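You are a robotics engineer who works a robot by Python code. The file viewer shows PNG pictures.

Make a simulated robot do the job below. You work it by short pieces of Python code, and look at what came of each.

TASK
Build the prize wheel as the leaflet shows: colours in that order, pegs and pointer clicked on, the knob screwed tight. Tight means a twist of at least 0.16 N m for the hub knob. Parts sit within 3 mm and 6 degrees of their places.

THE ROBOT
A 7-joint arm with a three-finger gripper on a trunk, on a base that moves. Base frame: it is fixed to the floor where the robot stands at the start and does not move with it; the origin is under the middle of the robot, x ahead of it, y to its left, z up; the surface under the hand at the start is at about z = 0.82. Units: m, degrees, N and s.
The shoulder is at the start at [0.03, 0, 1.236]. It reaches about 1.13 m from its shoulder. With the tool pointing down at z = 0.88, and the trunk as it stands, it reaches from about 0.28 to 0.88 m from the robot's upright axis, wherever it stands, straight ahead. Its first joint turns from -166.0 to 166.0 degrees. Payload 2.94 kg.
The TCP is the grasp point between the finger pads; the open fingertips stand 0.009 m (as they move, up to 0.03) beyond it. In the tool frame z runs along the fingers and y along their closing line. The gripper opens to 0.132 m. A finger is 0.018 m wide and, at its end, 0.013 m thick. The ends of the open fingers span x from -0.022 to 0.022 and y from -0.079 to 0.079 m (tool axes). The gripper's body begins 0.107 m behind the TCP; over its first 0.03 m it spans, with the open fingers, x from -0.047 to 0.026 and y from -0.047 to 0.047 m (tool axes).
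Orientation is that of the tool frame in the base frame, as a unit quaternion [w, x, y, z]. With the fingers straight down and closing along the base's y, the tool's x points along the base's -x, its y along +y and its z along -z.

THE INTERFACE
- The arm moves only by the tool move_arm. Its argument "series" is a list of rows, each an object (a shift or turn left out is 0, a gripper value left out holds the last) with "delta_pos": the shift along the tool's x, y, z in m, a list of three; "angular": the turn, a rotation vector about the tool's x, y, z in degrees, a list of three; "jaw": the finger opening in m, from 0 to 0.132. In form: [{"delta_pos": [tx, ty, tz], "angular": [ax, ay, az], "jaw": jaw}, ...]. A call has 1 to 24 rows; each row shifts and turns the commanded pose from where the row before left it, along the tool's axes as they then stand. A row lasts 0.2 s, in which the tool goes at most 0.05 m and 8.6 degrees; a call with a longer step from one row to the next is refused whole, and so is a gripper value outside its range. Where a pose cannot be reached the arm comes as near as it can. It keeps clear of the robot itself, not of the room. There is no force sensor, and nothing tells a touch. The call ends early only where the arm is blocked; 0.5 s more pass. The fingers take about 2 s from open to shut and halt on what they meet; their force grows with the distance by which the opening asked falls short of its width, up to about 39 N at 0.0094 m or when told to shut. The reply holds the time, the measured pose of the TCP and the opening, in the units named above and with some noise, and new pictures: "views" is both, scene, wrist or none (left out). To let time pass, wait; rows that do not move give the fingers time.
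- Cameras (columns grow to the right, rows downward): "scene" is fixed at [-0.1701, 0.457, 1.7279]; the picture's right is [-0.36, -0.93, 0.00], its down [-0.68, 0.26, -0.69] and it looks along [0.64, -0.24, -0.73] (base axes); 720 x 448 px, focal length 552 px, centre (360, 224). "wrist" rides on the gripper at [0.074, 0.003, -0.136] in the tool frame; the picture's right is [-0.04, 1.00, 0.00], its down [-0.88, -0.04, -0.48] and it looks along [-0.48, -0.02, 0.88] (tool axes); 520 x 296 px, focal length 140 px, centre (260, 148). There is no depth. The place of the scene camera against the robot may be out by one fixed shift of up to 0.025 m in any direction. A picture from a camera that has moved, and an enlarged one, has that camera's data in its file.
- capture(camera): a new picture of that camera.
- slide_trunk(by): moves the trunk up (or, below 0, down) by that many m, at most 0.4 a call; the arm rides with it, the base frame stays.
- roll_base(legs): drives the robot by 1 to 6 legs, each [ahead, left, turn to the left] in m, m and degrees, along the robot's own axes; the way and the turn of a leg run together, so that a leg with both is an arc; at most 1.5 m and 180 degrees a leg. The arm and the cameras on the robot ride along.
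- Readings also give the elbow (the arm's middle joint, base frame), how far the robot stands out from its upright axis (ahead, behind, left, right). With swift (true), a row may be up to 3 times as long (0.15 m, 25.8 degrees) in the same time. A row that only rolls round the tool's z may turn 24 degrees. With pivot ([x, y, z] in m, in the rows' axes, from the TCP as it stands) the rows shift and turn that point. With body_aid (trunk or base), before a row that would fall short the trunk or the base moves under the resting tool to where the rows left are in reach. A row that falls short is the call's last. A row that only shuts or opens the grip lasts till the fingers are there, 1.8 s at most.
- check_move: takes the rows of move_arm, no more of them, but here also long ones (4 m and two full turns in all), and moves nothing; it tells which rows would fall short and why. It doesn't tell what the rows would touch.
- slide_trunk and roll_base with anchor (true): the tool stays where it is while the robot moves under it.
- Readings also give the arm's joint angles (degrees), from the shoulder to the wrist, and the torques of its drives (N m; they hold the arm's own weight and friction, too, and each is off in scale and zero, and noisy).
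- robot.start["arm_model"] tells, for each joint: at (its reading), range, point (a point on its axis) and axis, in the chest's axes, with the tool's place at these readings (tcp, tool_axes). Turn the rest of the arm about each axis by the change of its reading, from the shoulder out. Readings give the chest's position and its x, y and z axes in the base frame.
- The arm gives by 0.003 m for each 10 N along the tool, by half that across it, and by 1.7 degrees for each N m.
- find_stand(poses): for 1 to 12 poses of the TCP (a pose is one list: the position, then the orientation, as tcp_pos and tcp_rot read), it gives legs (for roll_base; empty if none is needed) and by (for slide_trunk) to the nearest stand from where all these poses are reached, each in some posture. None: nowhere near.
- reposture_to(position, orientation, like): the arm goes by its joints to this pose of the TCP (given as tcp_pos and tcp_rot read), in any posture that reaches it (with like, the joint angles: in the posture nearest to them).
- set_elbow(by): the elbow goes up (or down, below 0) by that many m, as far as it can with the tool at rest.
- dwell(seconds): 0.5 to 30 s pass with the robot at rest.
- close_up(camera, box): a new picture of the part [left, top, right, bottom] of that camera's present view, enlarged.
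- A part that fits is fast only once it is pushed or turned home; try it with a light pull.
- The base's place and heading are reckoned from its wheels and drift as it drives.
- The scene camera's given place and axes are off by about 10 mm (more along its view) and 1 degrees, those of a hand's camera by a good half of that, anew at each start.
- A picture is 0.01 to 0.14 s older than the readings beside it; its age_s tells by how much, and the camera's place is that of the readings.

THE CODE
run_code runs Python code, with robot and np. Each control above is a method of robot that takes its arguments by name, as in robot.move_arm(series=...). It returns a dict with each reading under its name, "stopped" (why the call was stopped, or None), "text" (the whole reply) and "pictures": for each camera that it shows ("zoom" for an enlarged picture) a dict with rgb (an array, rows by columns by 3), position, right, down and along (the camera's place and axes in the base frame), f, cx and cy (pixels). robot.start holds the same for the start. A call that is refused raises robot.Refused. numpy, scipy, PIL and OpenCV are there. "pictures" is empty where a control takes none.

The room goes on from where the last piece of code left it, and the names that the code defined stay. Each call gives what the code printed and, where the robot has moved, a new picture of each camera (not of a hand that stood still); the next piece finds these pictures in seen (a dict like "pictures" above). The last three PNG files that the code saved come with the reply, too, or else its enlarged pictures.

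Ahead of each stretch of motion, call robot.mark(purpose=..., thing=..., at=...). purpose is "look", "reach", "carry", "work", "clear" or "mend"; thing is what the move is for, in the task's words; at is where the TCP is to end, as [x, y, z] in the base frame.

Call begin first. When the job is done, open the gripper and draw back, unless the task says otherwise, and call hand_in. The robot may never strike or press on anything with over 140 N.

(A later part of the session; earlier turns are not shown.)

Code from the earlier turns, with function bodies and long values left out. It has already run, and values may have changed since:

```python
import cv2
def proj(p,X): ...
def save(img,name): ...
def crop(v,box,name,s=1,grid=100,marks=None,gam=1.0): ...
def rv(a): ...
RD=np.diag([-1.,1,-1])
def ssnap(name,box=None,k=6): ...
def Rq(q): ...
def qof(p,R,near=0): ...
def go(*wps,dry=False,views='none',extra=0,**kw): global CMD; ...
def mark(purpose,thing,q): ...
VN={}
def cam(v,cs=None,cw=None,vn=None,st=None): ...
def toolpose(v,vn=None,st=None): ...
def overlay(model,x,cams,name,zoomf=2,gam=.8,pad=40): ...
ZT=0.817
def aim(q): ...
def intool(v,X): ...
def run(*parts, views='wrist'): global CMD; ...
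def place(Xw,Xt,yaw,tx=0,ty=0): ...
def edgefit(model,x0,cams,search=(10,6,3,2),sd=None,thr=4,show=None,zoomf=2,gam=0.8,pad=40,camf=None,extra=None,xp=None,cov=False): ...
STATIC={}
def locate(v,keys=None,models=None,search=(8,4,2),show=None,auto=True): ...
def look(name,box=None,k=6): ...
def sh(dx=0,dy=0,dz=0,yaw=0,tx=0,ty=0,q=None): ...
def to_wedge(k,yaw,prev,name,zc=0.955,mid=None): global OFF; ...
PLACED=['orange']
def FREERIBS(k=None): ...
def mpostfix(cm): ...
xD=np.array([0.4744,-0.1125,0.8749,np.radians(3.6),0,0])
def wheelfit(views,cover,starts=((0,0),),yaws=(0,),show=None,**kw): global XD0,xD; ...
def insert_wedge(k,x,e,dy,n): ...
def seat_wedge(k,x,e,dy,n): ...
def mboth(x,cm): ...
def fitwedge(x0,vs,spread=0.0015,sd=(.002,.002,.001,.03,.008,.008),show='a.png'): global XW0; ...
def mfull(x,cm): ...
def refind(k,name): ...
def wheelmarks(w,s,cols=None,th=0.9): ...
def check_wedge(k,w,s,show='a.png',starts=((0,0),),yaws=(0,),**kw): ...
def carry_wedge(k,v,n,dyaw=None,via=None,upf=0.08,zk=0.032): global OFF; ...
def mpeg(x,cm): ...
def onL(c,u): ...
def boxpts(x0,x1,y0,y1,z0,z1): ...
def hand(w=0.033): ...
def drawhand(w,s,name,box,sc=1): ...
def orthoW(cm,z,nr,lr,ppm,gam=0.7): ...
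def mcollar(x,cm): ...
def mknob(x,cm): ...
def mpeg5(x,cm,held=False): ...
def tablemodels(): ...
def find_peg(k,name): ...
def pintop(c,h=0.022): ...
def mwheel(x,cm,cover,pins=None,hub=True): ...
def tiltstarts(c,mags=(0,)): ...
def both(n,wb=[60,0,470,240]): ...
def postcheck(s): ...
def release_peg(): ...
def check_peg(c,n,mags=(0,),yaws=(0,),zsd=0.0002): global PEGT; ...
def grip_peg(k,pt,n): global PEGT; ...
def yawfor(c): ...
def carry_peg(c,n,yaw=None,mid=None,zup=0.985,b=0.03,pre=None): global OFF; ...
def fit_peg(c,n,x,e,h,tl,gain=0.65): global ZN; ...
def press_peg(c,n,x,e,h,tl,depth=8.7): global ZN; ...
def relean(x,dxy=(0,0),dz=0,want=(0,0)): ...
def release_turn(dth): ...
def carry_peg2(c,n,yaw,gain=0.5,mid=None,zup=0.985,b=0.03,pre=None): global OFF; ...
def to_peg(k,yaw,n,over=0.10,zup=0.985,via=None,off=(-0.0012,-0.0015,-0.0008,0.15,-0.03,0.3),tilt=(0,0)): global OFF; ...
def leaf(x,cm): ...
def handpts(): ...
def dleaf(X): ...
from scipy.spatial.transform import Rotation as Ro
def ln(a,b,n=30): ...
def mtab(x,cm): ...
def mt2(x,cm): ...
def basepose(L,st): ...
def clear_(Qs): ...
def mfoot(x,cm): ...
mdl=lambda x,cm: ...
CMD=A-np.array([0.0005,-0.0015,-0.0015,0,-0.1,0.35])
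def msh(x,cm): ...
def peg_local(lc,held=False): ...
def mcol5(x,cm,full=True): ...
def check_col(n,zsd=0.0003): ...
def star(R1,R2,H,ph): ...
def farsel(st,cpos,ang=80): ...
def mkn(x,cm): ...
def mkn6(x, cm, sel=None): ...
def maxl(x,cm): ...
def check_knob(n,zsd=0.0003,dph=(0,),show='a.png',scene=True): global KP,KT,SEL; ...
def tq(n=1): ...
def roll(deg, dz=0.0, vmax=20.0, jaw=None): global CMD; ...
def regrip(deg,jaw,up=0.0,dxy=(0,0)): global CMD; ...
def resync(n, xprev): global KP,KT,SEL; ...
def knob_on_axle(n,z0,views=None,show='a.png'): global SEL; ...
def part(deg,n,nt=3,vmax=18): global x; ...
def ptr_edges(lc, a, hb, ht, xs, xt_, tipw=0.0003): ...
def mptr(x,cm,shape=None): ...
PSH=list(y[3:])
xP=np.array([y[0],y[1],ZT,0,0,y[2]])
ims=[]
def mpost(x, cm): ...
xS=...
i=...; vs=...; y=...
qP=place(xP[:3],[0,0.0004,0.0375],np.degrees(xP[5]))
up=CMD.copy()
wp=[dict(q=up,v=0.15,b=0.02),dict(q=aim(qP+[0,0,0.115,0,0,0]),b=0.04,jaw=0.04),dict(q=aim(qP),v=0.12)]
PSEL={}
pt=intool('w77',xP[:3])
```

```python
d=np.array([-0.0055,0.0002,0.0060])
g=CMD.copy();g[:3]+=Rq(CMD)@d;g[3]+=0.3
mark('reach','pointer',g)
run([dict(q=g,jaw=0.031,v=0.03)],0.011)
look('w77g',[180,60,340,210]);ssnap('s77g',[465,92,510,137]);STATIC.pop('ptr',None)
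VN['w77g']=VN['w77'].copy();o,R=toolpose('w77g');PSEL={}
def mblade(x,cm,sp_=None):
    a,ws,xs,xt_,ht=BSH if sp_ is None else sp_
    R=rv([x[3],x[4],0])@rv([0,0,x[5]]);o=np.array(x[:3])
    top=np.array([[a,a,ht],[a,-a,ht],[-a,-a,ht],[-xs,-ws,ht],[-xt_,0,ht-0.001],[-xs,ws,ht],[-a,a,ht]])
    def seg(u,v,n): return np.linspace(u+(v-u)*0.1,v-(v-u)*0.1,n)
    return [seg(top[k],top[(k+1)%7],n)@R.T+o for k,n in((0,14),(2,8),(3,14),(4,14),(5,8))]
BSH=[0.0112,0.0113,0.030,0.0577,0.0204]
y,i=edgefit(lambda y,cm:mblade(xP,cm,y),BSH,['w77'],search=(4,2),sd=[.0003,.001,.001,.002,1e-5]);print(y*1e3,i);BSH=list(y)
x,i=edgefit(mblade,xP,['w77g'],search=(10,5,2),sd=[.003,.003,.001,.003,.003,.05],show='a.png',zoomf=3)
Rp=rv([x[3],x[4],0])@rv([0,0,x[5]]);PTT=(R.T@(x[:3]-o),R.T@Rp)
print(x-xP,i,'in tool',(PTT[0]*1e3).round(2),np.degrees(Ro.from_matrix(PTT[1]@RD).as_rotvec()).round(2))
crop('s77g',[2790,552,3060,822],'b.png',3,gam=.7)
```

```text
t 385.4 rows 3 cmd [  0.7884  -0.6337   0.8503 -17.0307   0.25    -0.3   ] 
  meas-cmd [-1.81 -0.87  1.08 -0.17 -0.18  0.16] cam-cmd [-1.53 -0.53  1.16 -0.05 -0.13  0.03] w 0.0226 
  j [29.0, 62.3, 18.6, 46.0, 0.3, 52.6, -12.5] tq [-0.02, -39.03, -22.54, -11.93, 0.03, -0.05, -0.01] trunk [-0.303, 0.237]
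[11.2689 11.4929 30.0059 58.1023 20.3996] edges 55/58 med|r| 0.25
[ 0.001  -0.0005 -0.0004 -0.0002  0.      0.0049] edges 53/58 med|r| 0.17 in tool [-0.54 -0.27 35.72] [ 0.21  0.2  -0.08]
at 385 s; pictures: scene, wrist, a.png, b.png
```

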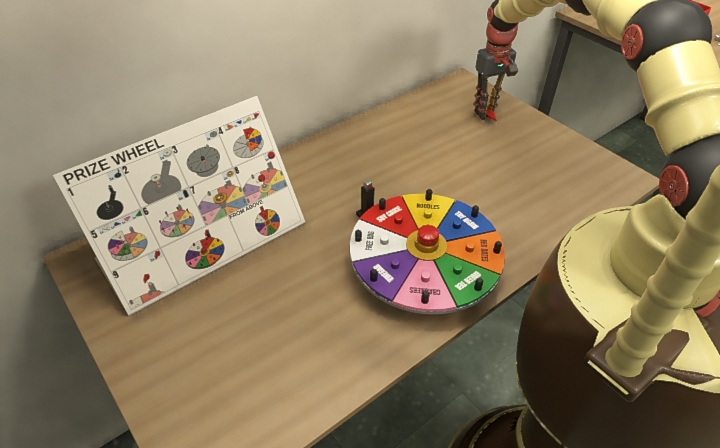

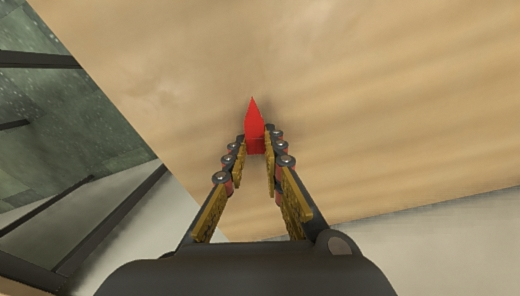

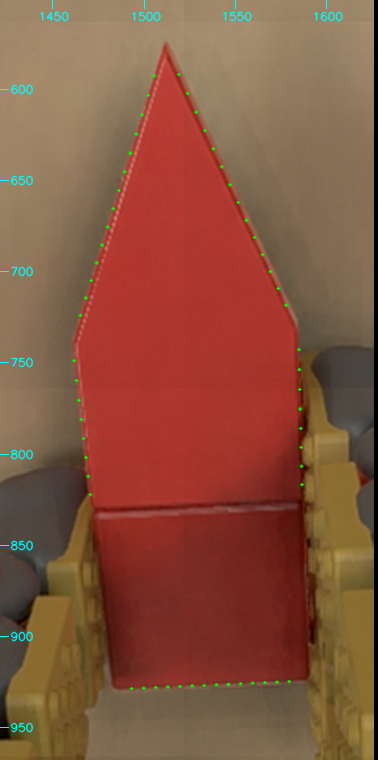

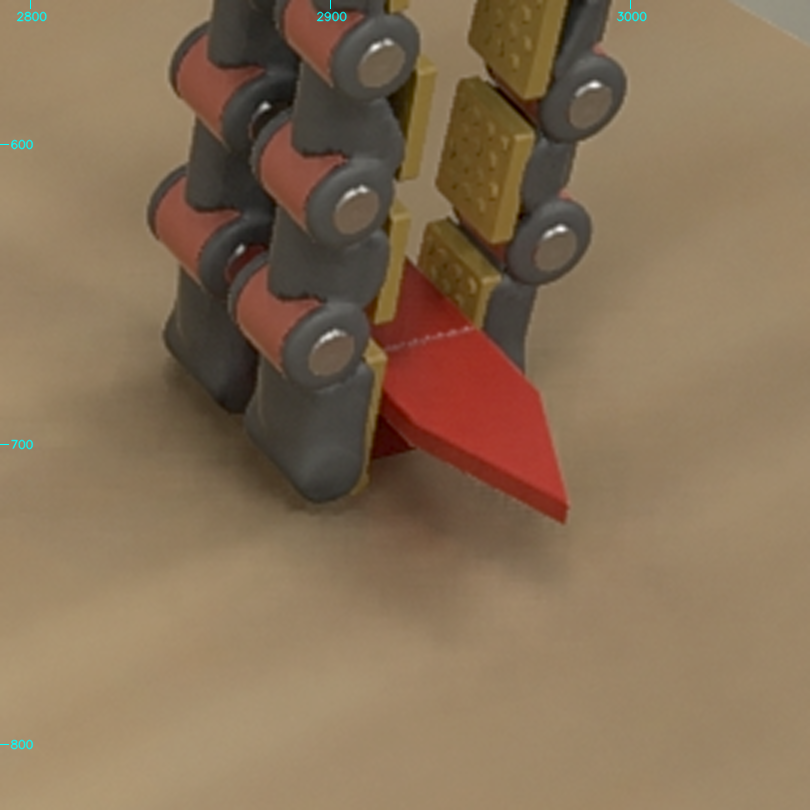

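```python
OFF=np.array([0.0002,-0.0006,-0.001,0.0,-0.2,0.3])
Rw=rv([0,0,np.radians(0.05)])@PTT[1].T
q=qof(np.array([xS[0],xS[1],0.9272])-Rw@PTT[0],Rw,near=0);print(q)
up=CMD.copy();up[2]=0.995
mark('carry','pointer',q)
run([dict(q=up,v=0.16,b=0.05),dict(q=aim(q+[0,0,0.032,0,0,0]),b=0.016),dict(q=aim(q),v=0.05)])
def mptr2(x,cm):
    if cm['position'][2]<1.5: return mblade(x,cm)
    a,ws,xs,xt_,ht=BSH;hb=PSH[1];R=rv([x[3],x[4],0])@rv([0,0,x[5]]);o=np.array(x[:3])
    def seg(u,v,n): u=np.array(u,float);v=np.array(v,float);return np.linspace(u+(v-u)*0.1,v-(v-u)*0.1,n)
    a=0.0112;w=0.0112;xt_=0.0577
    E=[seg([-a,-w,ht],[-xs,-w,ht],8),seg([-xs,-w,ht],[-xt_,0,ht],12),seg([-xs,w,hb],[-xt_,0,hb],12),seg([-a,0.002,0],[-a,-a,0],8),seg([-a,-a,0],[-a,-a,0.006],4)]
    return [e@R.T+o for e in E]
def check_ptr(n,zsd=0.001):
    w,s='w%s'%n,'s%s'%n
    wheelfit([s],PLACED);STATIC['disc']=lambda cm,x=xD.copy():mwheel(x,cm,PLACED)
    wheelmarks(w,s);A=locate(w,models=['disc'],auto=False,search=(5,3,2));o,R=toolpose(w)
    Rp=R@PTT[1];yw=np.arctan2(Rp[1,0],Rp[0,0]);x0=np.r_[o+R@PTT[0],-Rp[1,2],Rp[0,2],yw]
    x,i=edgefit(mptr2,x0,[w,s],search=(6,3,2),sd=[.002,.002,zsd,.004,.006,.02],show='a.png',zoomf=3,pad=70,gam=.7)
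    print('  pointer-stub mm',((x[:2]-xS[:2])*1e3).round(2),'z %.2f'%(x[2]*1e3),'tilt,yaw',np.degrees(x[3:]).round(2),i,'in tool',((R.T@(x[:3]-o))*1e3).round(2))
    return x
def both2(n): look('w%s'%n,[60,0,470,240]);ssnap('s%s'%n,[335,150,520,320])
both2(78);x=check_ptr(78)
```

```text
[ 0.669  -0.1122  0.9629 -0.0301  0.2111 -0.2002]
t 390.8 rows 21 cmd [ 0.6688 -0.1116  0.9639 -0.0301  0.4111 -0.5002] 
  meas-cmd [ 2.22 -1.72 -1.72 -0.36 -0.26  0.01] cam-cmd [ 3.23 -0.61 -1.19 -0.3  -0.05  0.01] w 0.0226 
  j [-13.7, 22.4, 34.3, 85.9, 0.2, 36.6, 13.5] tq [-0.38, -27.76, -19.19, -9.48, -0.08, -0.06, 0.05] trunk [-0.303, 0.237]
wheel [ 0.4752 -0.1126  0.8749] yaw,tilt [ 0.58 -0.03  0.01] edges 178/208 med|r| 0.12
w78 9 pts rms 0.18 edges 49/166 med|r| 0.23 sd [0.22 0.19 0.08 0.77 1.06 0.23] 
   corr [-2.84 -0.29 -0.45] [-0.144  0.05  -0.165] actual-cmd [ 0.27 -1.45 -1.7  -0.46 -0.19  0.06]
  pointer-stub mm [-0.41 -0.89] z 927.71 tilt,yaw [-0.09 -0.32 -0.86] edges 85/102 med|r| 0.34 in tool [ 0.08 -0.31 34.51]
at 391 s; pictures: scene, wrist, a.png
```

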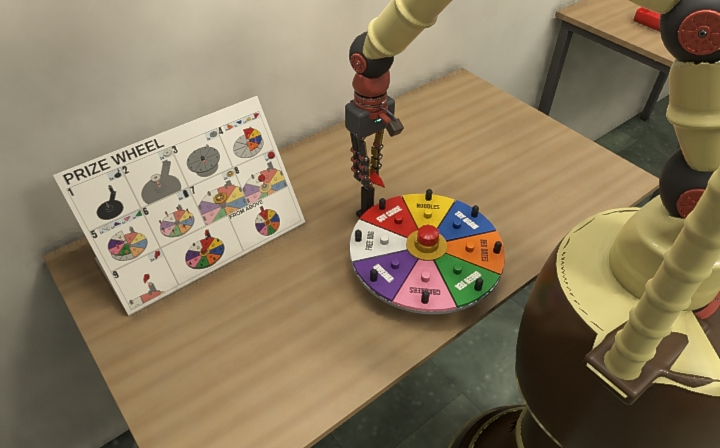

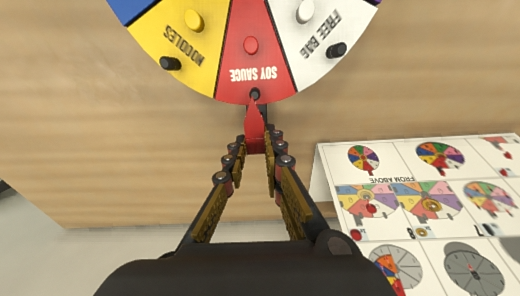

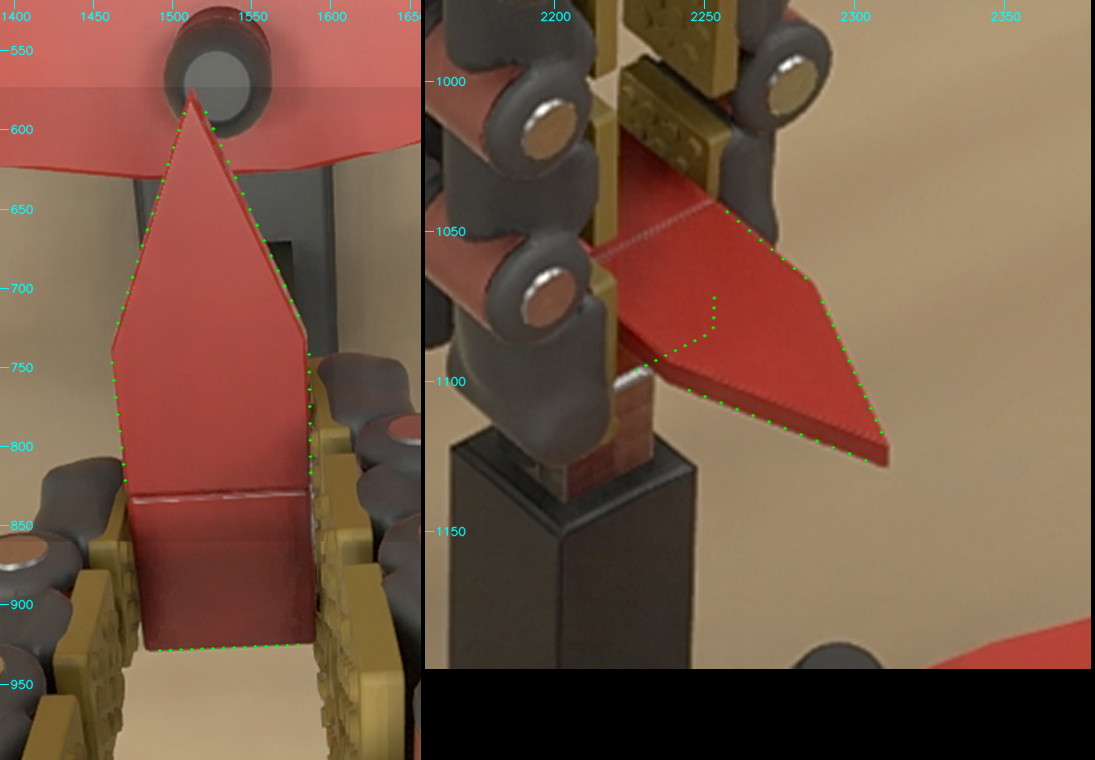

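```python
o,R=toolpose('w78');PTT=(R.T@(x[:3]-o),R.T@rv([x[3],x[4],0])@rv([0,0,x[5]]))
def mptr2(x,cm):
    if cm['position'][2]<1.5: return mblade(x,cm)
    a,ws,xs,xt_,ht=BSH;hb=PSH[1];R=rv([x[3],x[4],0])@rv([0,0,x[5]]);o=np.array(x[:3])
    def seg(u,v,n): u=np.array(u,float);v=np.array(v,float);return np.linspace(u+(v-u)*0.1,v-(v-u)*0.1,n)
    a=0.0112;w=0.0112;xt_=0.0577
    E=[seg([-a,-w,ht],[-xs,-w,ht],8),seg([-xs,-w,ht],[-xt_,0,ht],12),seg([-xs,w,hb],[-xt_,0,hb],12)]
    return [e@R.T+o for e in E]
e=x[:2]-xS[:2]
q1=sh(*(-0.75*e*1e3),-3.0,0.7,0.05,0.2);q2=sh(0,0,-9.0,q=q1)
mark('carry','pointer',q2)
run([dict(q=q1,v=0.02,b=0.001),dict(q=q2,v=0.02)])
both2('78a');x=check_ptr('78a')
```

```text
t 391.9 rows 4 cmd [ 0.6691 -0.1109  0.9519  0.6699  0.4611 -0.3002] 
  meas-cmd [ 2.19 -1.22 -2.32 -0.49 -0.12  0.25] cam-cmd [ 2.57 -1.62 -1.98 -0.33  0.01  0.26] w 0.0226 
  j [-13.6, 23.5, 34.7, 85.3, 0.8, 36.0, 12.2] tq [0.1, -27.09, -18.18, -7.96, -0.18, 0.43, 0.04] trunk [-0.303, 0.237]
wheel [ 0.4752 -0.1126  0.8749] yaw,tilt [ 0.58 -0.03  0.02] edges 178/208 med|r| 0.11
w78a 9 pts rms 0.19 edges 48/166 med|r| 0.19 sd [0.21 0.17 0.07 0.73 1.04 0.22] 
   corr [-2.48  0.18  0.31] [-0.066  0.026 -0.131] actual-cmd [ 0.03 -1.77 -1.7  -0.46 -0.05  0.28]
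  pointer-stub mm [-0.71 -0.34] z 915.94 tilt,yaw [ 0.03 -0.05  0.1 ] edges 80/90 med|r| 0.20 in tool [ 0.2  -0.22 34.27]
at 392 s; pictures: scene, wrist, a.png
```

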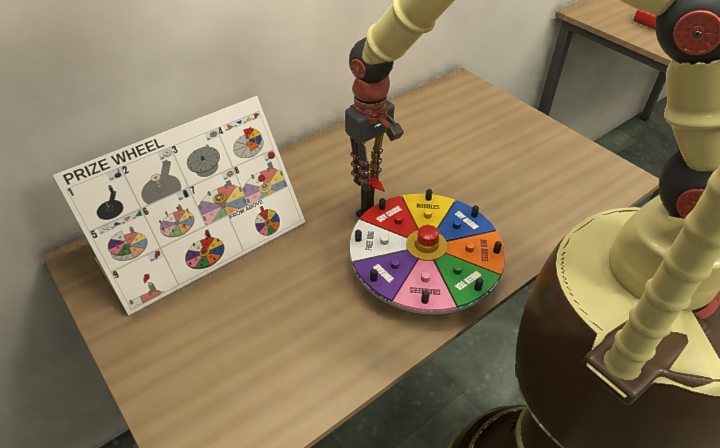

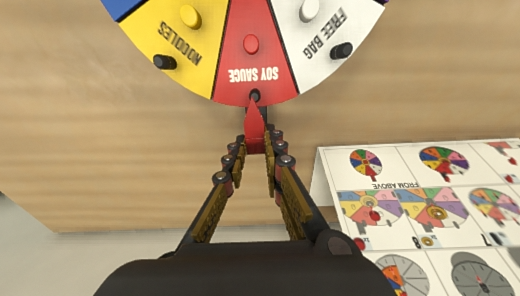

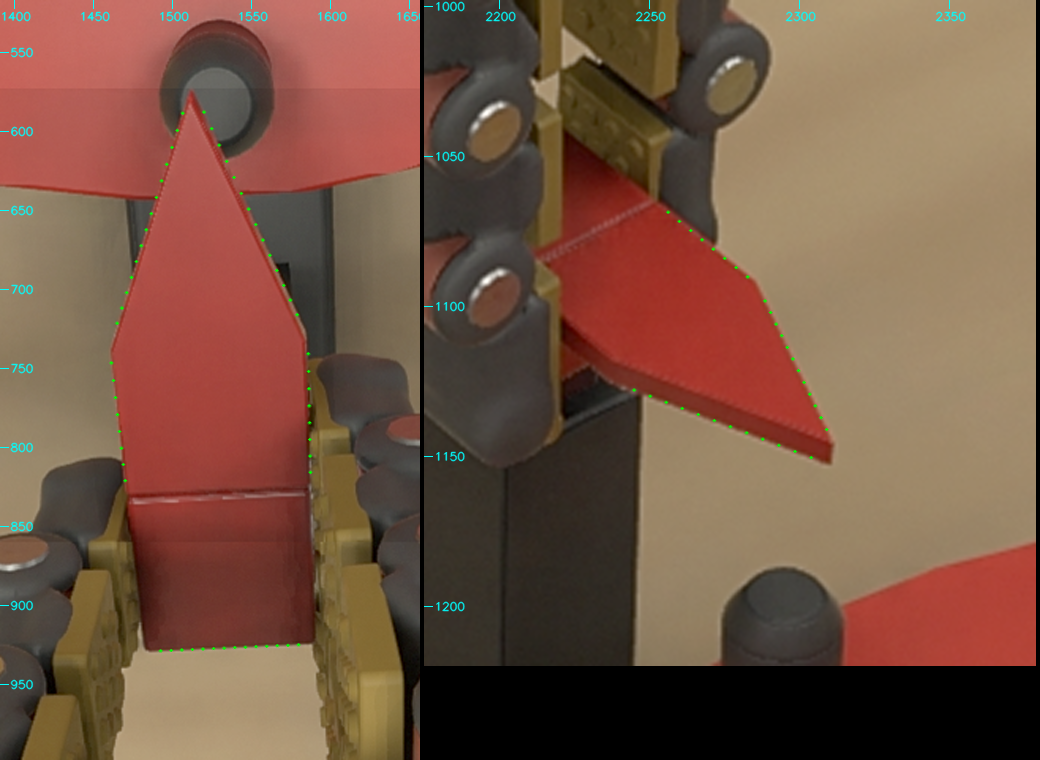

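```python
h=x[2]-0.9067;ZN=CMD[2]-h
q=sh(0.6,0.2,-(h*1e3+4.5));mark('work','pointer',q)
run([dict(q=q,v=0.02)])
both2('78p');x=check_ptr('78p')
```

```text
t 392.9 rows 4 cmd [ 0.6697 -0.1107  0.9382  0.6699  0.4611 -0.3002] 
  meas-cmd [ 0.9  -1.93  3.13 -0.36 -0.22  0.38] cam-cmd [ 2.19 -1.64  3.44 -0.38 -0.11  0.28] w 0.0226 
  j [-13.6, 24.5, 34.9, 84.7, 0.7, 35.4, 12.3] tq [1.21, -22.32, -15.42, -6.37, -0.63, 0.04, 0.1] trunk [-0.303, 0.237]
wheel [ 0.4752 -0.1127  0.8749] yaw,tilt [ 0.55 -0.02  0.02] edges 178/208 med|r| 0.12
w78p 9 pts rms 0.20 edges 49/166 med|r| 0.19 sd [0.2  0.15 0.06 0.68 1.03 0.21] 
   corr [-2.28  0.22 -0.39] [-0.055  0.025 -0.104] actual-cmd [-0.15 -1.68  3.02 -0.48 -0.17  0.31]
  pointer-stub mm [-0.27 -0.07] z 906.88 tilt,yaw [-0.08 -0.12  0.12] edges 81/90 med|r| 0.14 in tool [ 0.16 -0.17 34.31]
at 393 s; pictures: scene, wrist, a.png
```

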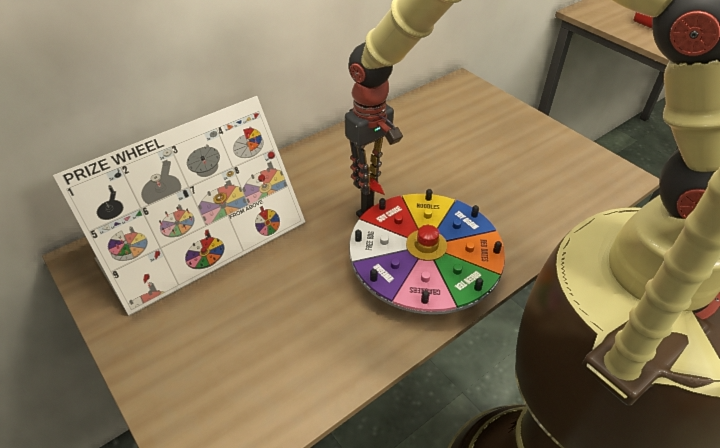

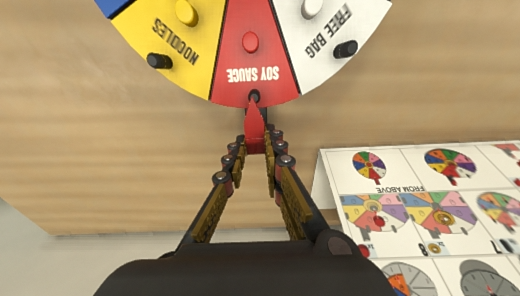

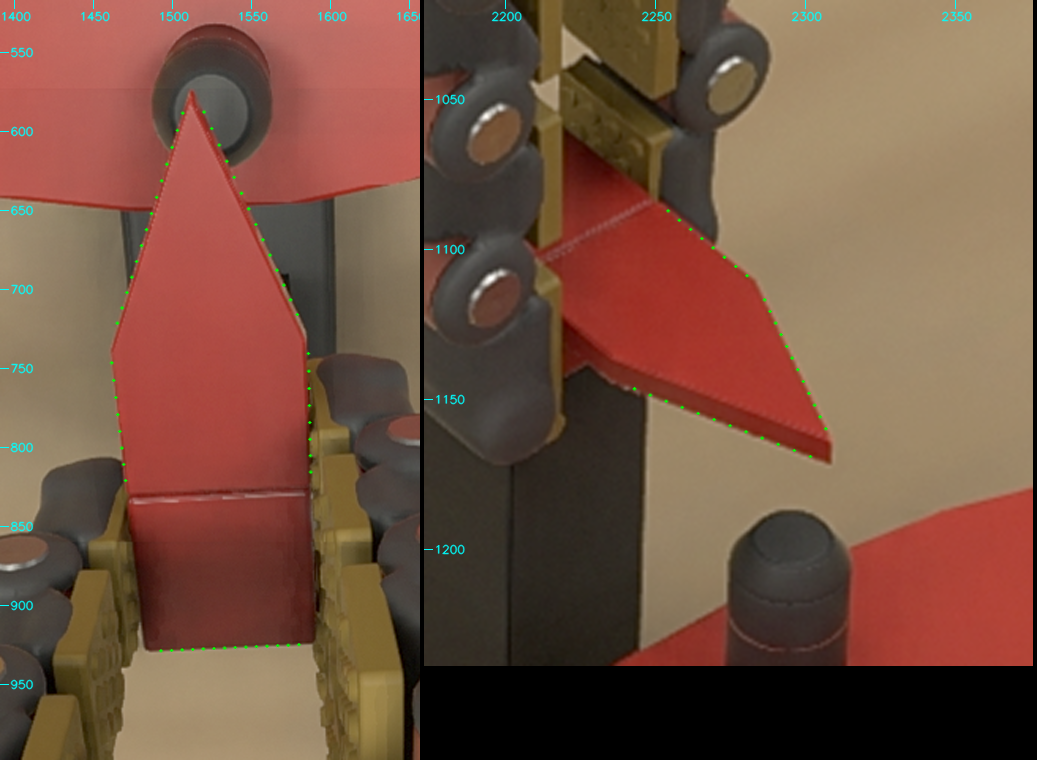

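```python
q=CMD.copy();q[2]=ZN+0.0023;mark('work','pointer',q)
run([dict(q=q,v=0.02)])
both2('78q');x=check_ptr('78q');print(tq(3))
```

```text
t 393.5 rows 2 cmd [ 0.6697 -0.1107  0.945   0.6699  0.4611 -0.3002] 
  meas-cmd [ 0.99 -1.96 -3.67 -0.49  0.01  0.34] cam-cmd [ 2.25 -1.61 -3.37 -0.37 -0.03  0.37] w 0.0226 
  j [-13.6, 24.4, 34.9, 84.9, 0.8, 35.5, 12.1] tq [2.12, -29.72, -20.41, -8.98, -0.35, 0.24, -0.03] trunk [-0.303, 0.237]
wheel [ 0.4752 -0.1127  0.8749] yaw,tilt [ 0.55 -0.02  0.01] edges 178/208 med|r| 0.12
w78q 9 pts rms 0.13 edges 49/166 med|r| 0.19 sd [0.2  0.15 0.07 0.67 1.03 0.21] 
   corr [-2.29  0.21 -0.45] [-0.072  0.035 -0.097] actual-cmd [-0.13 -1.7  -3.87 -0.47 -0.1   0.4 ]
  pointer-stub mm [-0.33 -0.03] z 906.85 tilt,yaw [-0.01  0.    0.18] edges 80/90 med|r| 0.14 in tool [ 0.2  -0.15 34.26]
(array([  1.32  , -27.78  , -19.7633,  -9.1033,  -0.3167,   0.1767,   0.0733]), array([-13.5333,  24.1667,  34.8667,  85.    ,   0.8667,  35.5667,  12.0333]))
at 395 s; pictures: scene, wrist, a.png
```

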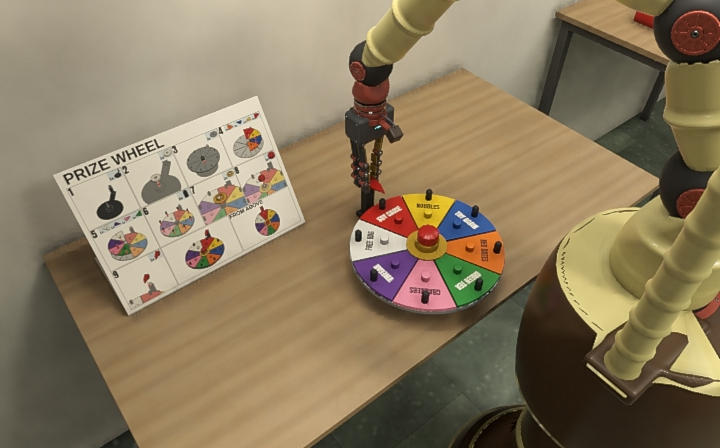

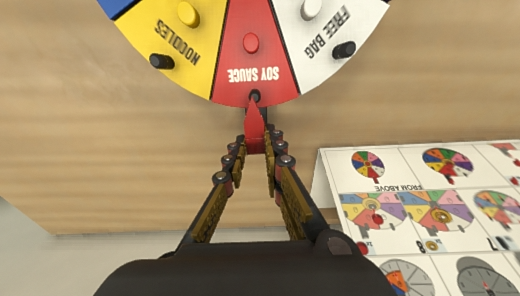

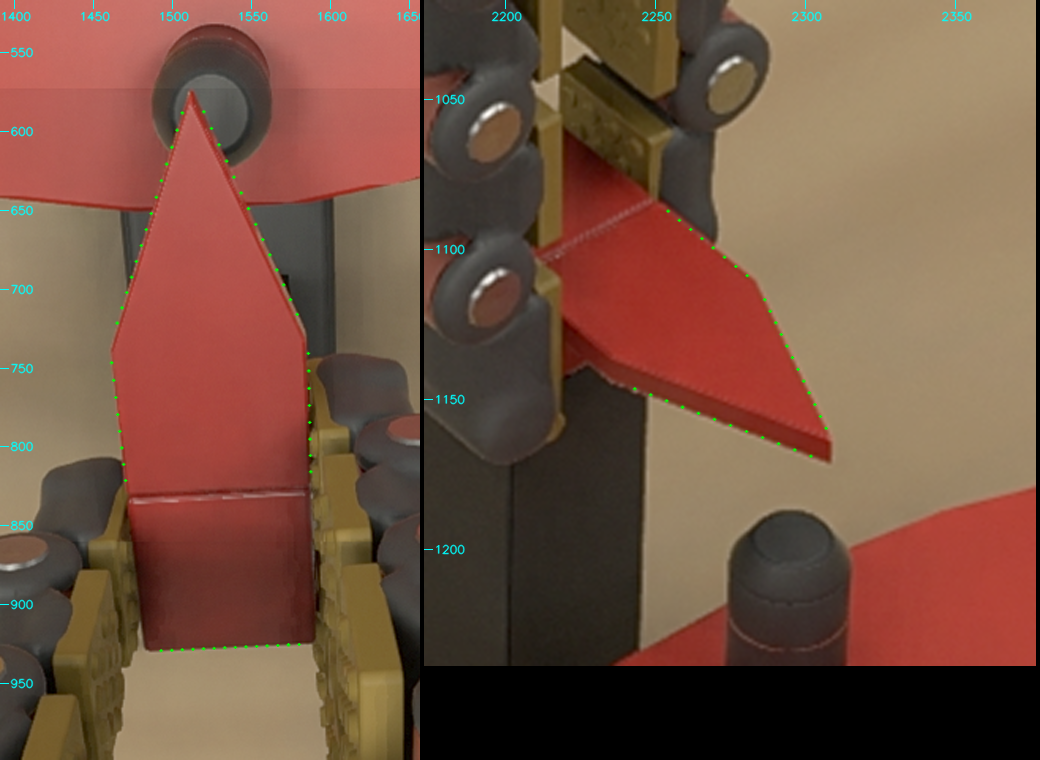

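```python
q=sh(0,0.3,1.7);mark('work','pointer',q)
run([dict(q=q,v=0.02)])
both2('78r');x=check_ptr('78r');print(tq(3))
```

```text
t 395.0 rows 1 cmd [ 0.6697 -0.1104  0.9467  0.6699  0.4611 -0.3002] 
  meas-cmd [-0.04 -3.19 -1.97 -0.49 -0.14  0.13] cam-cmd [ 2.06 -2.74 -1.63 -0.37  0.03  0.18] w 0.0226 
  j [-13.6, 23.9, 34.9, 85.2, 0.8, 35.6, 12.2] tq [-0.51, -27.85, -18.97, -8.56, -0.05, 0.61, 0.13] trunk [-0.303, 0.237]
wheel [ 0.4752 -0.1127  0.8749] yaw,tilt [ 0.55 -0.02  0.01] edges 178/208 med|r| 0.12
w78r 9 pts rms 0.17 edges 49/166 med|r| 0.19 sd [0.2  0.16 0.07 0.7  1.04 0.22] 
   corr [-2.63  0.66  0.37] [-0.085  0.043 -0.109] actual-cmd [-0.68 -2.42 -1.32 -0.48 -0.06  0.22]
  pointer-stub mm [-0.7  -0.48] z 910.97 tilt,yaw [ 0.01 -0.21  0.06] edges 80/90 med|r| 0.24 in tool [ 0.12 -0.2  34.38]
(array([ -0.31  , -27.61  , -18.83  ,  -8.0567,  -0.0233,   0.64  ,   0.0633]), array([-13.6   ,  23.8333,  34.9   ,  85.2   ,   0.7333,  35.5333,  12.2333]))
at 396 s; pictures: scene, wrist, a.png
```

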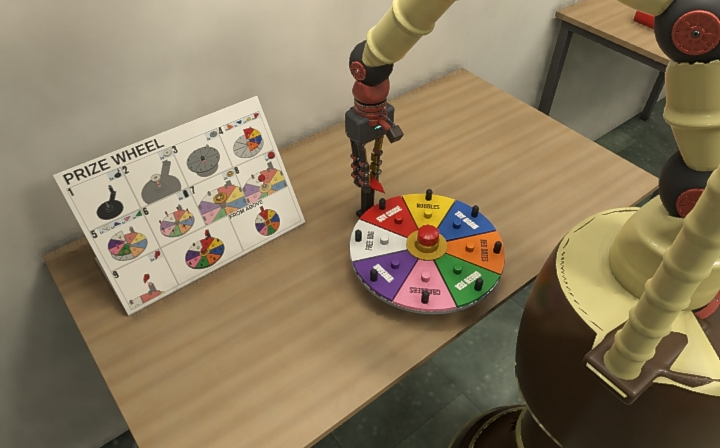

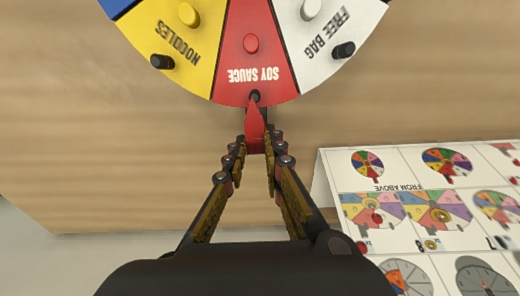

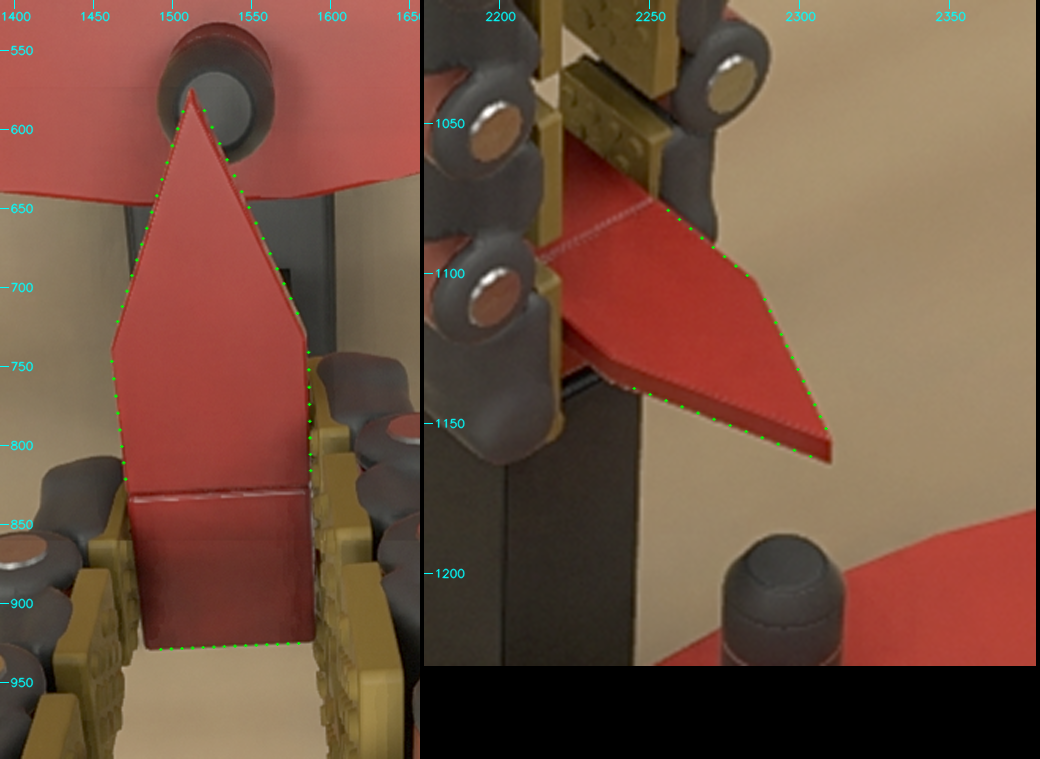

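```python
q=sh(0.5,0.3,15.5);mark('mend','pointer',q)
run([dict(q=q,v=0.04)])
both2('79');x=check_ptr('79')
```

```text
t 397.1 rows 3 cmd [ 0.6702 -0.1101  0.9622  0.6699  0.4611 -0.3002] 
  meas-cmd [ 1.88 -2.8  -2.07 -0.49 -0.09  0.47] cam-cmd [ 1.53 -1.52 -2.05 -0.3   0.01  0.35] w 0.0226 
  j [-13.6, 22.9, 34.2, 85.4, 0.7, 37.2, 12.2] tq [-0.4, -27.28, -19.7, -9.97, 0.04, -0.07, 0.08] trunk [-0.303, 0.237]
wheel [ 0.4752 -0.1127  0.8749] yaw,tilt [ 0.55 -0.02  0.01] edges 178/208 med|r| 0.12
w79 9 pts rms 0.15 edges 47/166 med|r| 0.16 sd [0.22 0.18 0.08 0.76 1.06 0.23] 
   corr [-1.88 -0.39  0.29] [-0.087  0.034 -0.132] actual-cmd [-0.44 -2.29 -1.8  -0.43 -0.07  0.38]
  pointer-stub mm [-0.08 -0.07] z 926.01 tilt,yaw [-0.   -0.02  0.09] edges 86/90 med|r| 0.21 in tool [ 0.14 -0.21 34.36]
at 397 s; pictures: scene, wrist, a.png
```

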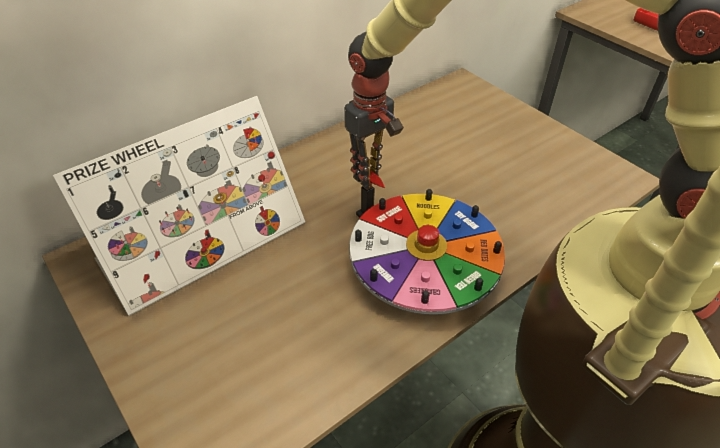

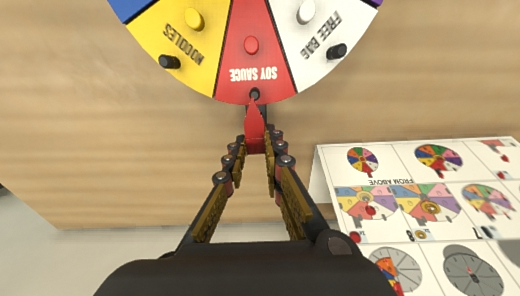

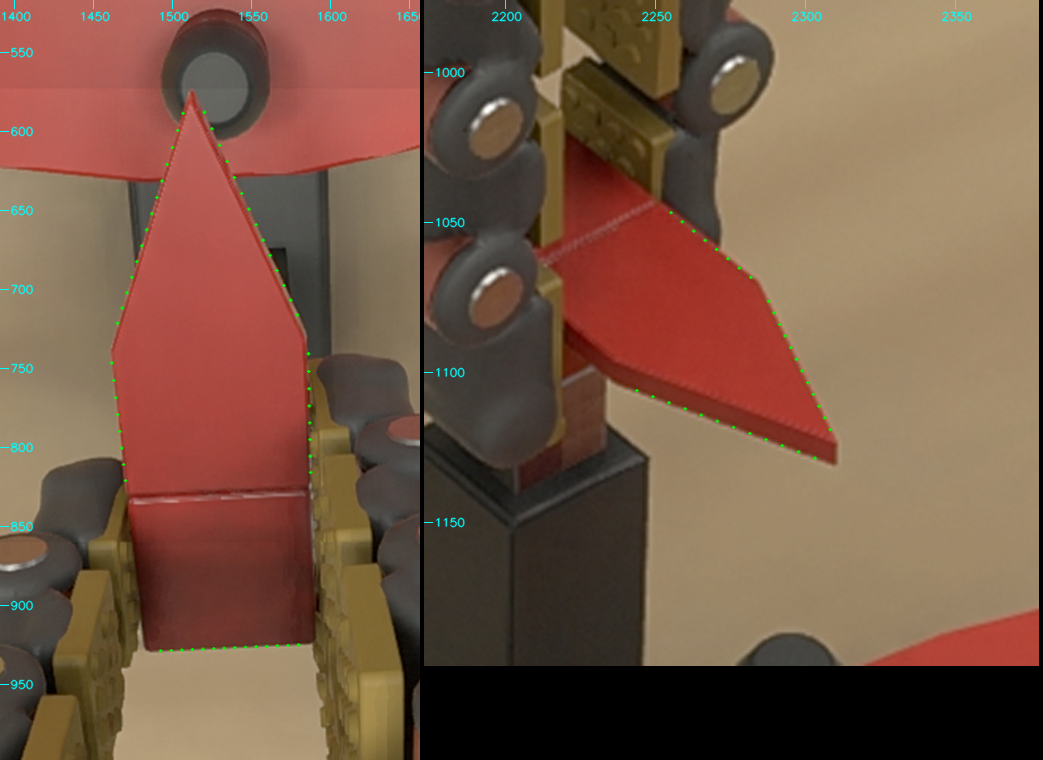

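```python
ZN=CMD[2]-(x[2]-0.90685)
q=CMD.copy();q[2]=ZN-0.0003;mark('work','pointer',q)
run([dict(q=q,v=0.025)])
both2('79a');x=check_ptr('79a')
q=CMD.copy();q[2]=ZN-0.0085;mark('work','pointer',q)
run([dict(q=q,v=0.02)])
both2('79p');x=check_ptr('79p')
```

```text
t 398.5 rows 5 cmd [ 0.6702 -0.1101  0.9427  0.6699  0.4611 -0.3002] 
  meas-cmd [ 0.27 -2.6  -0.91 -0.36 -0.22  0.38] cam-cmd [ 0.62  0.06 -0.19 -0.28 -0.1   0.27] w 0.0226 
  j [-13.8, 24.4, 34.9, 84.8, 0.5, 35.5, 12.7] tq [-1.82, -26.34, -18.26, -9.0, 0.52, -0.29, 0.04] trunk [-0.303, 0.237]
wheel [ 0.4752 -0.1127  0.8749] yaw,tilt [ 0.55 -0.02  0.01] edges 178/208 med|r| 0.13
w79a 9 pts rms 0.19 edges 48/166 med|r| 0.23 sd [0.2  0.15 0.07 0.68 1.04 0.22] 
   corr [-1.57 -1.23 -0.37] [-0.124  0.027 -0.205] actual-cmd [-1.02 -1.73 -0.6  -0.49 -0.22  0.3 ]
  pointer-stub mm [-0.63  0.46] z 907.78 tilt,yaw [-0.14 -0.13  0.17] edges 80/90 med|r| 0.19 in tool [ 0.15 -0.16 34.34]
t 399.2 rows 3 cmd [ 0.6702 -0.1101  0.9345  0.6699  0.4611 -0.3002] 
  meas-cmd [ 1.9  -1.44  6.99 -0.25 -0.22  0.38] cam-cmd [ 1.55 -2.45  5.77 -0.3  -0.12  0.3 ] w 0.0226 
  j [-13.7, 25.0, 34.8, 84.2, 0.6, 35.7, 12.5] tq [-1.24, -18.46, -13.24, -7.09, 0.47, -1.45, 0.12] trunk [-0.303, 0.237]
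wheel [ 0.4752 -0.1126  0.8749] yaw,tilt [ 0.62 -0.03  0.01] edges 179/208 med|r| 0.13
w79p 9 pts rms 0.19 edges 49/166 med|r| 0.22 sd [0.2  0.15 0.07 0.67 1.04 0.22] 
   corr [-2.14  0.77  0.93] [-0.054  0.037 -0.117] actual-cmd [-0.68 -1.96  6.66 -0.42 -0.18  0.34]
  pointer-stub mm [-0.29  0.23] z 906.84 tilt,yaw [-0.09 -0.09  0.16] edges 80/90 med|r| 0.17 in tool [ 0.13 -0.18 34.33]
at 399 s; pictures: scene, wrist, a.png
```

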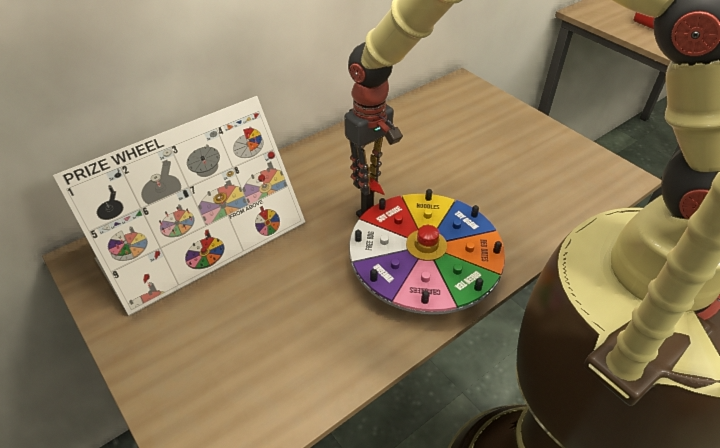

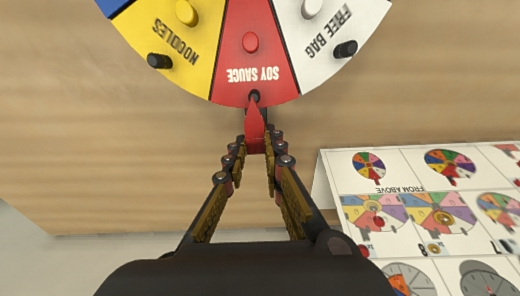

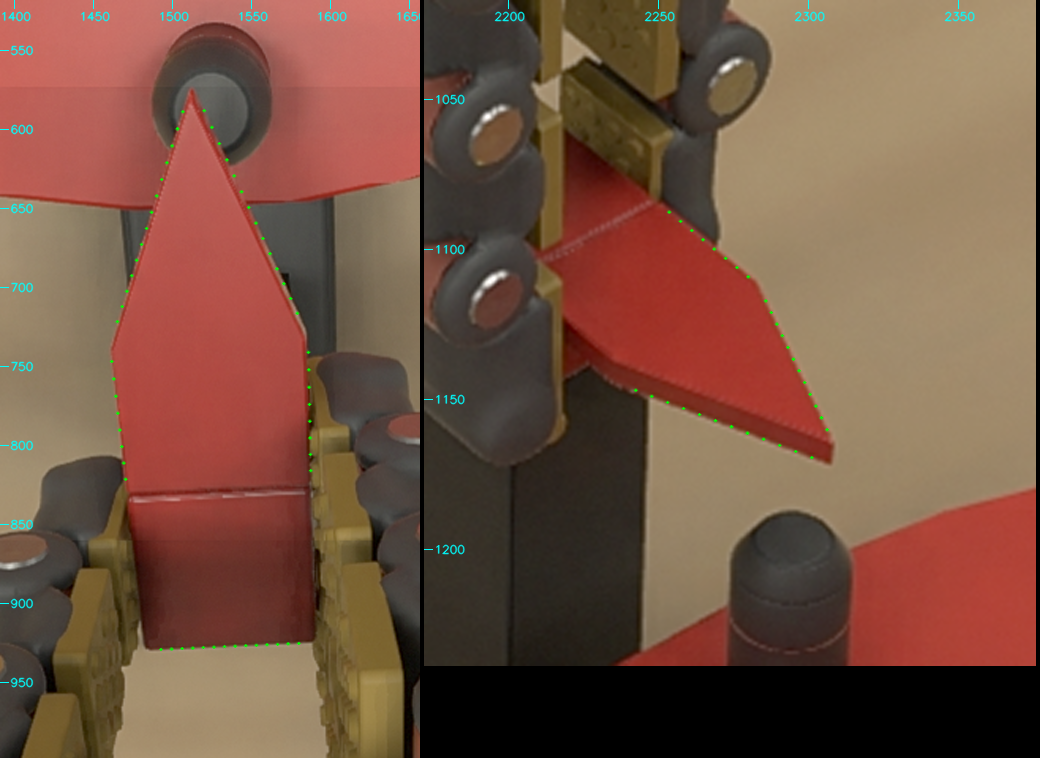

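```python
q=sh(0,-0.3,0);q[2]=ZN+0.0017;mark('work','pointer',q)
run([dict(q=q,v=0.025)])
both2('79q');x=check_ptr('79q');print(tq(4))
```

```text
t 400.2 rows 3 cmd [ 0.6702 -0.1104  0.9447  0.6699  0.4611 -0.3002] 
  meas-cmd [ 2.   -1.17 -3.21 -0.25 -0.2   0.49] cam-cmd [ 1.38 -0.6  -3.71 -0.3  -0.14  0.37] w 0.0226 
  j [-13.7, 24.5, 34.9, 84.7, 0.6, 35.7, 12.4] tq [-0.97, -30.58, -21.69, -11.08, 0.38, -0.36, -0.07] trunk [-0.303, 0.237]
wheel [ 0.4752 -0.1126  0.8749] yaw,tilt [ 0.62 -0.03  0.01] edges 178/208 med|r| 0.13
w79q 9 pts rms 0.19 edges 48/166 med|r| 0.25 sd [0.2  0.15 0.07 0.68 1.03 0.22] 
   corr [-1.89 -0.73  0.36] [-0.058  0.054 -0.142] actual-cmd [-0.65 -1.65 -3.43 -0.44 -0.2   0.43]
  pointer-stub mm [-0.3   0.22] z 906.91 tilt,yaw [-0.11 -0.03  0.16] edges 80/90 med|r| 0.18 in tool [ 0.12 -0.19 34.37]
(array([ -0.2925, -31.3325, -23.0275, -12.1275,   0.185 ,  -0.45  ,  -0.0025]), array([-13.7  ,  24.425,  34.9  ,  84.775,   0.7  ,  35.55 ,  12.3  ]))
at 402 s; pictures: scene, wrist, a.png
```

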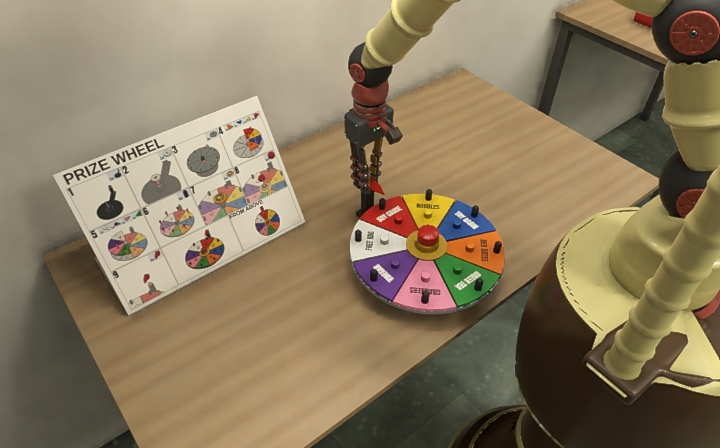

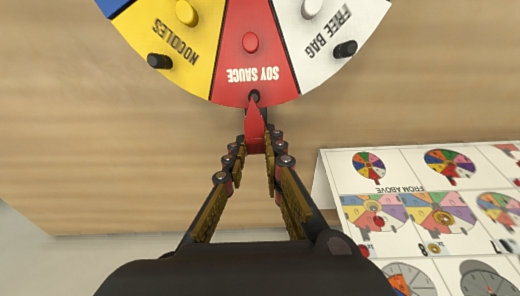

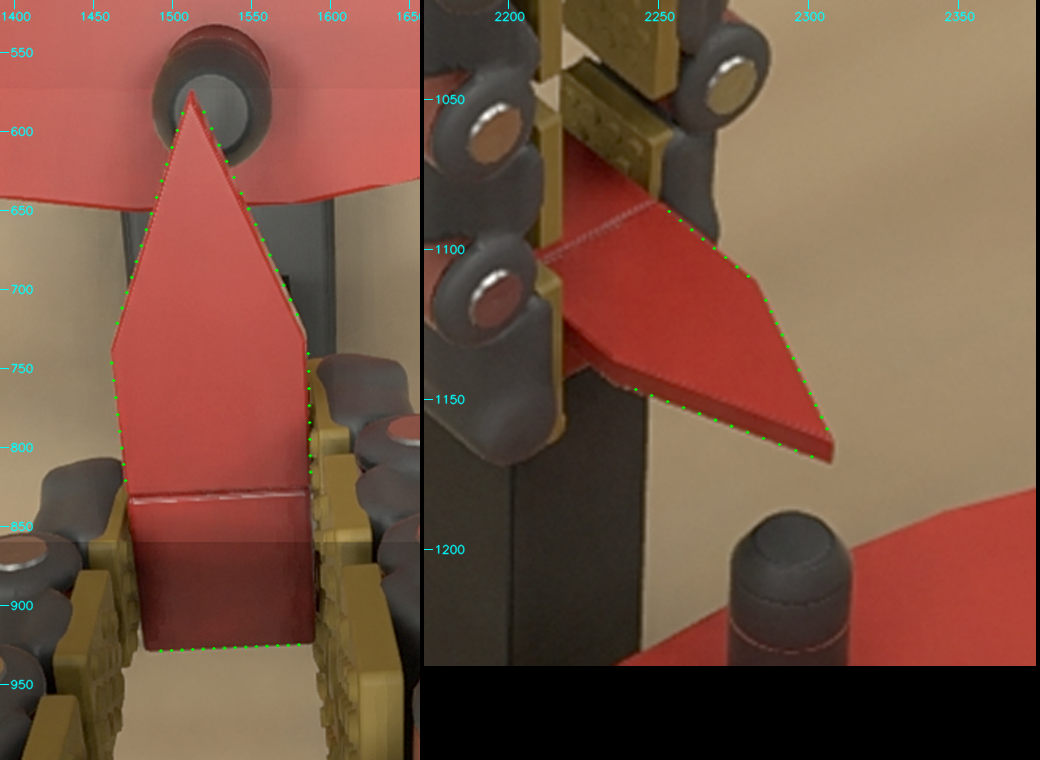

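```python
both2('79r');x=check_ptr('79r')
q=CMD.copy();q[2]=ZN-0.0005;mark('work','pointer',q)
run([dict(q=q,v=0.02)])
both2('79s');x=check_ptr('79s')
```

```text
wheel [ 0.4752 -0.1126  0.8749] yaw,tilt [ 0.62 -0.03  0.01] edges 179/208 med|r| 0.13
w79r 9 pts rms 0.16 edges 49/166 med|r| 0.20 sd [0.2  0.15 0.06 0.67 1.03 0.22] 
   corr [-1.88 -0.72  0.32] [-0.067  0.031 -0.136] actual-cmd [-0.67 -1.68 -3.29 -0.45 -0.14  0.37]
  pointer-stub mm [-0.28  0.26] z 906.98 tilt,yaw [-0.06 -0.13  0.19] edges 79/90 med|r| 0.19 in tool [ 0.12 -0.16 34.44]
t 402.2 rows 1 cmd [ 0.6702 -0.1104  0.9425  0.6699  0.4611 -0.3002] 
  meas-cmd [ 2.   -1.17 -0.91 -0.36  0.03  0.46] cam-cmd [ 1.37 -0.56 -1.35 -0.32 -0.08  0.32] w 0.0226 
  j [-13.7, 24.6, 34.9, 84.7, 0.7, 35.6, 12.3] tq [0.13, -28.46, -20.96, -11.31, 0.01, -0.95, 0.07] trunk [-0.303, 0.237]
wheel [ 0.4752 -0.1126  0.8749] yaw,tilt [ 0.62 -0.03  0.01] edges 179/208 med|r| 0.13
w79s 9 pts rms 0.19 edges 49/166 med|r| 0.27 sd [0.2  0.15 0.07 0.67 1.04 0.22] 
   corr [-1.95 -0.76  0.24] [-0.068  0.038 -0.14 ] actual-cmd [-0.68 -1.66 -1.16 -0.46 -0.15  0.36]
  pointer-stub mm [-0.31  0.25] z 906.93 tilt,yaw [-0.07 -0.09  0.16] edges 80/90 med|r| 0.20 in tool [ 0.14 -0.18 34.42]
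at 402 s; pictures: scene, wrist, a.png
```

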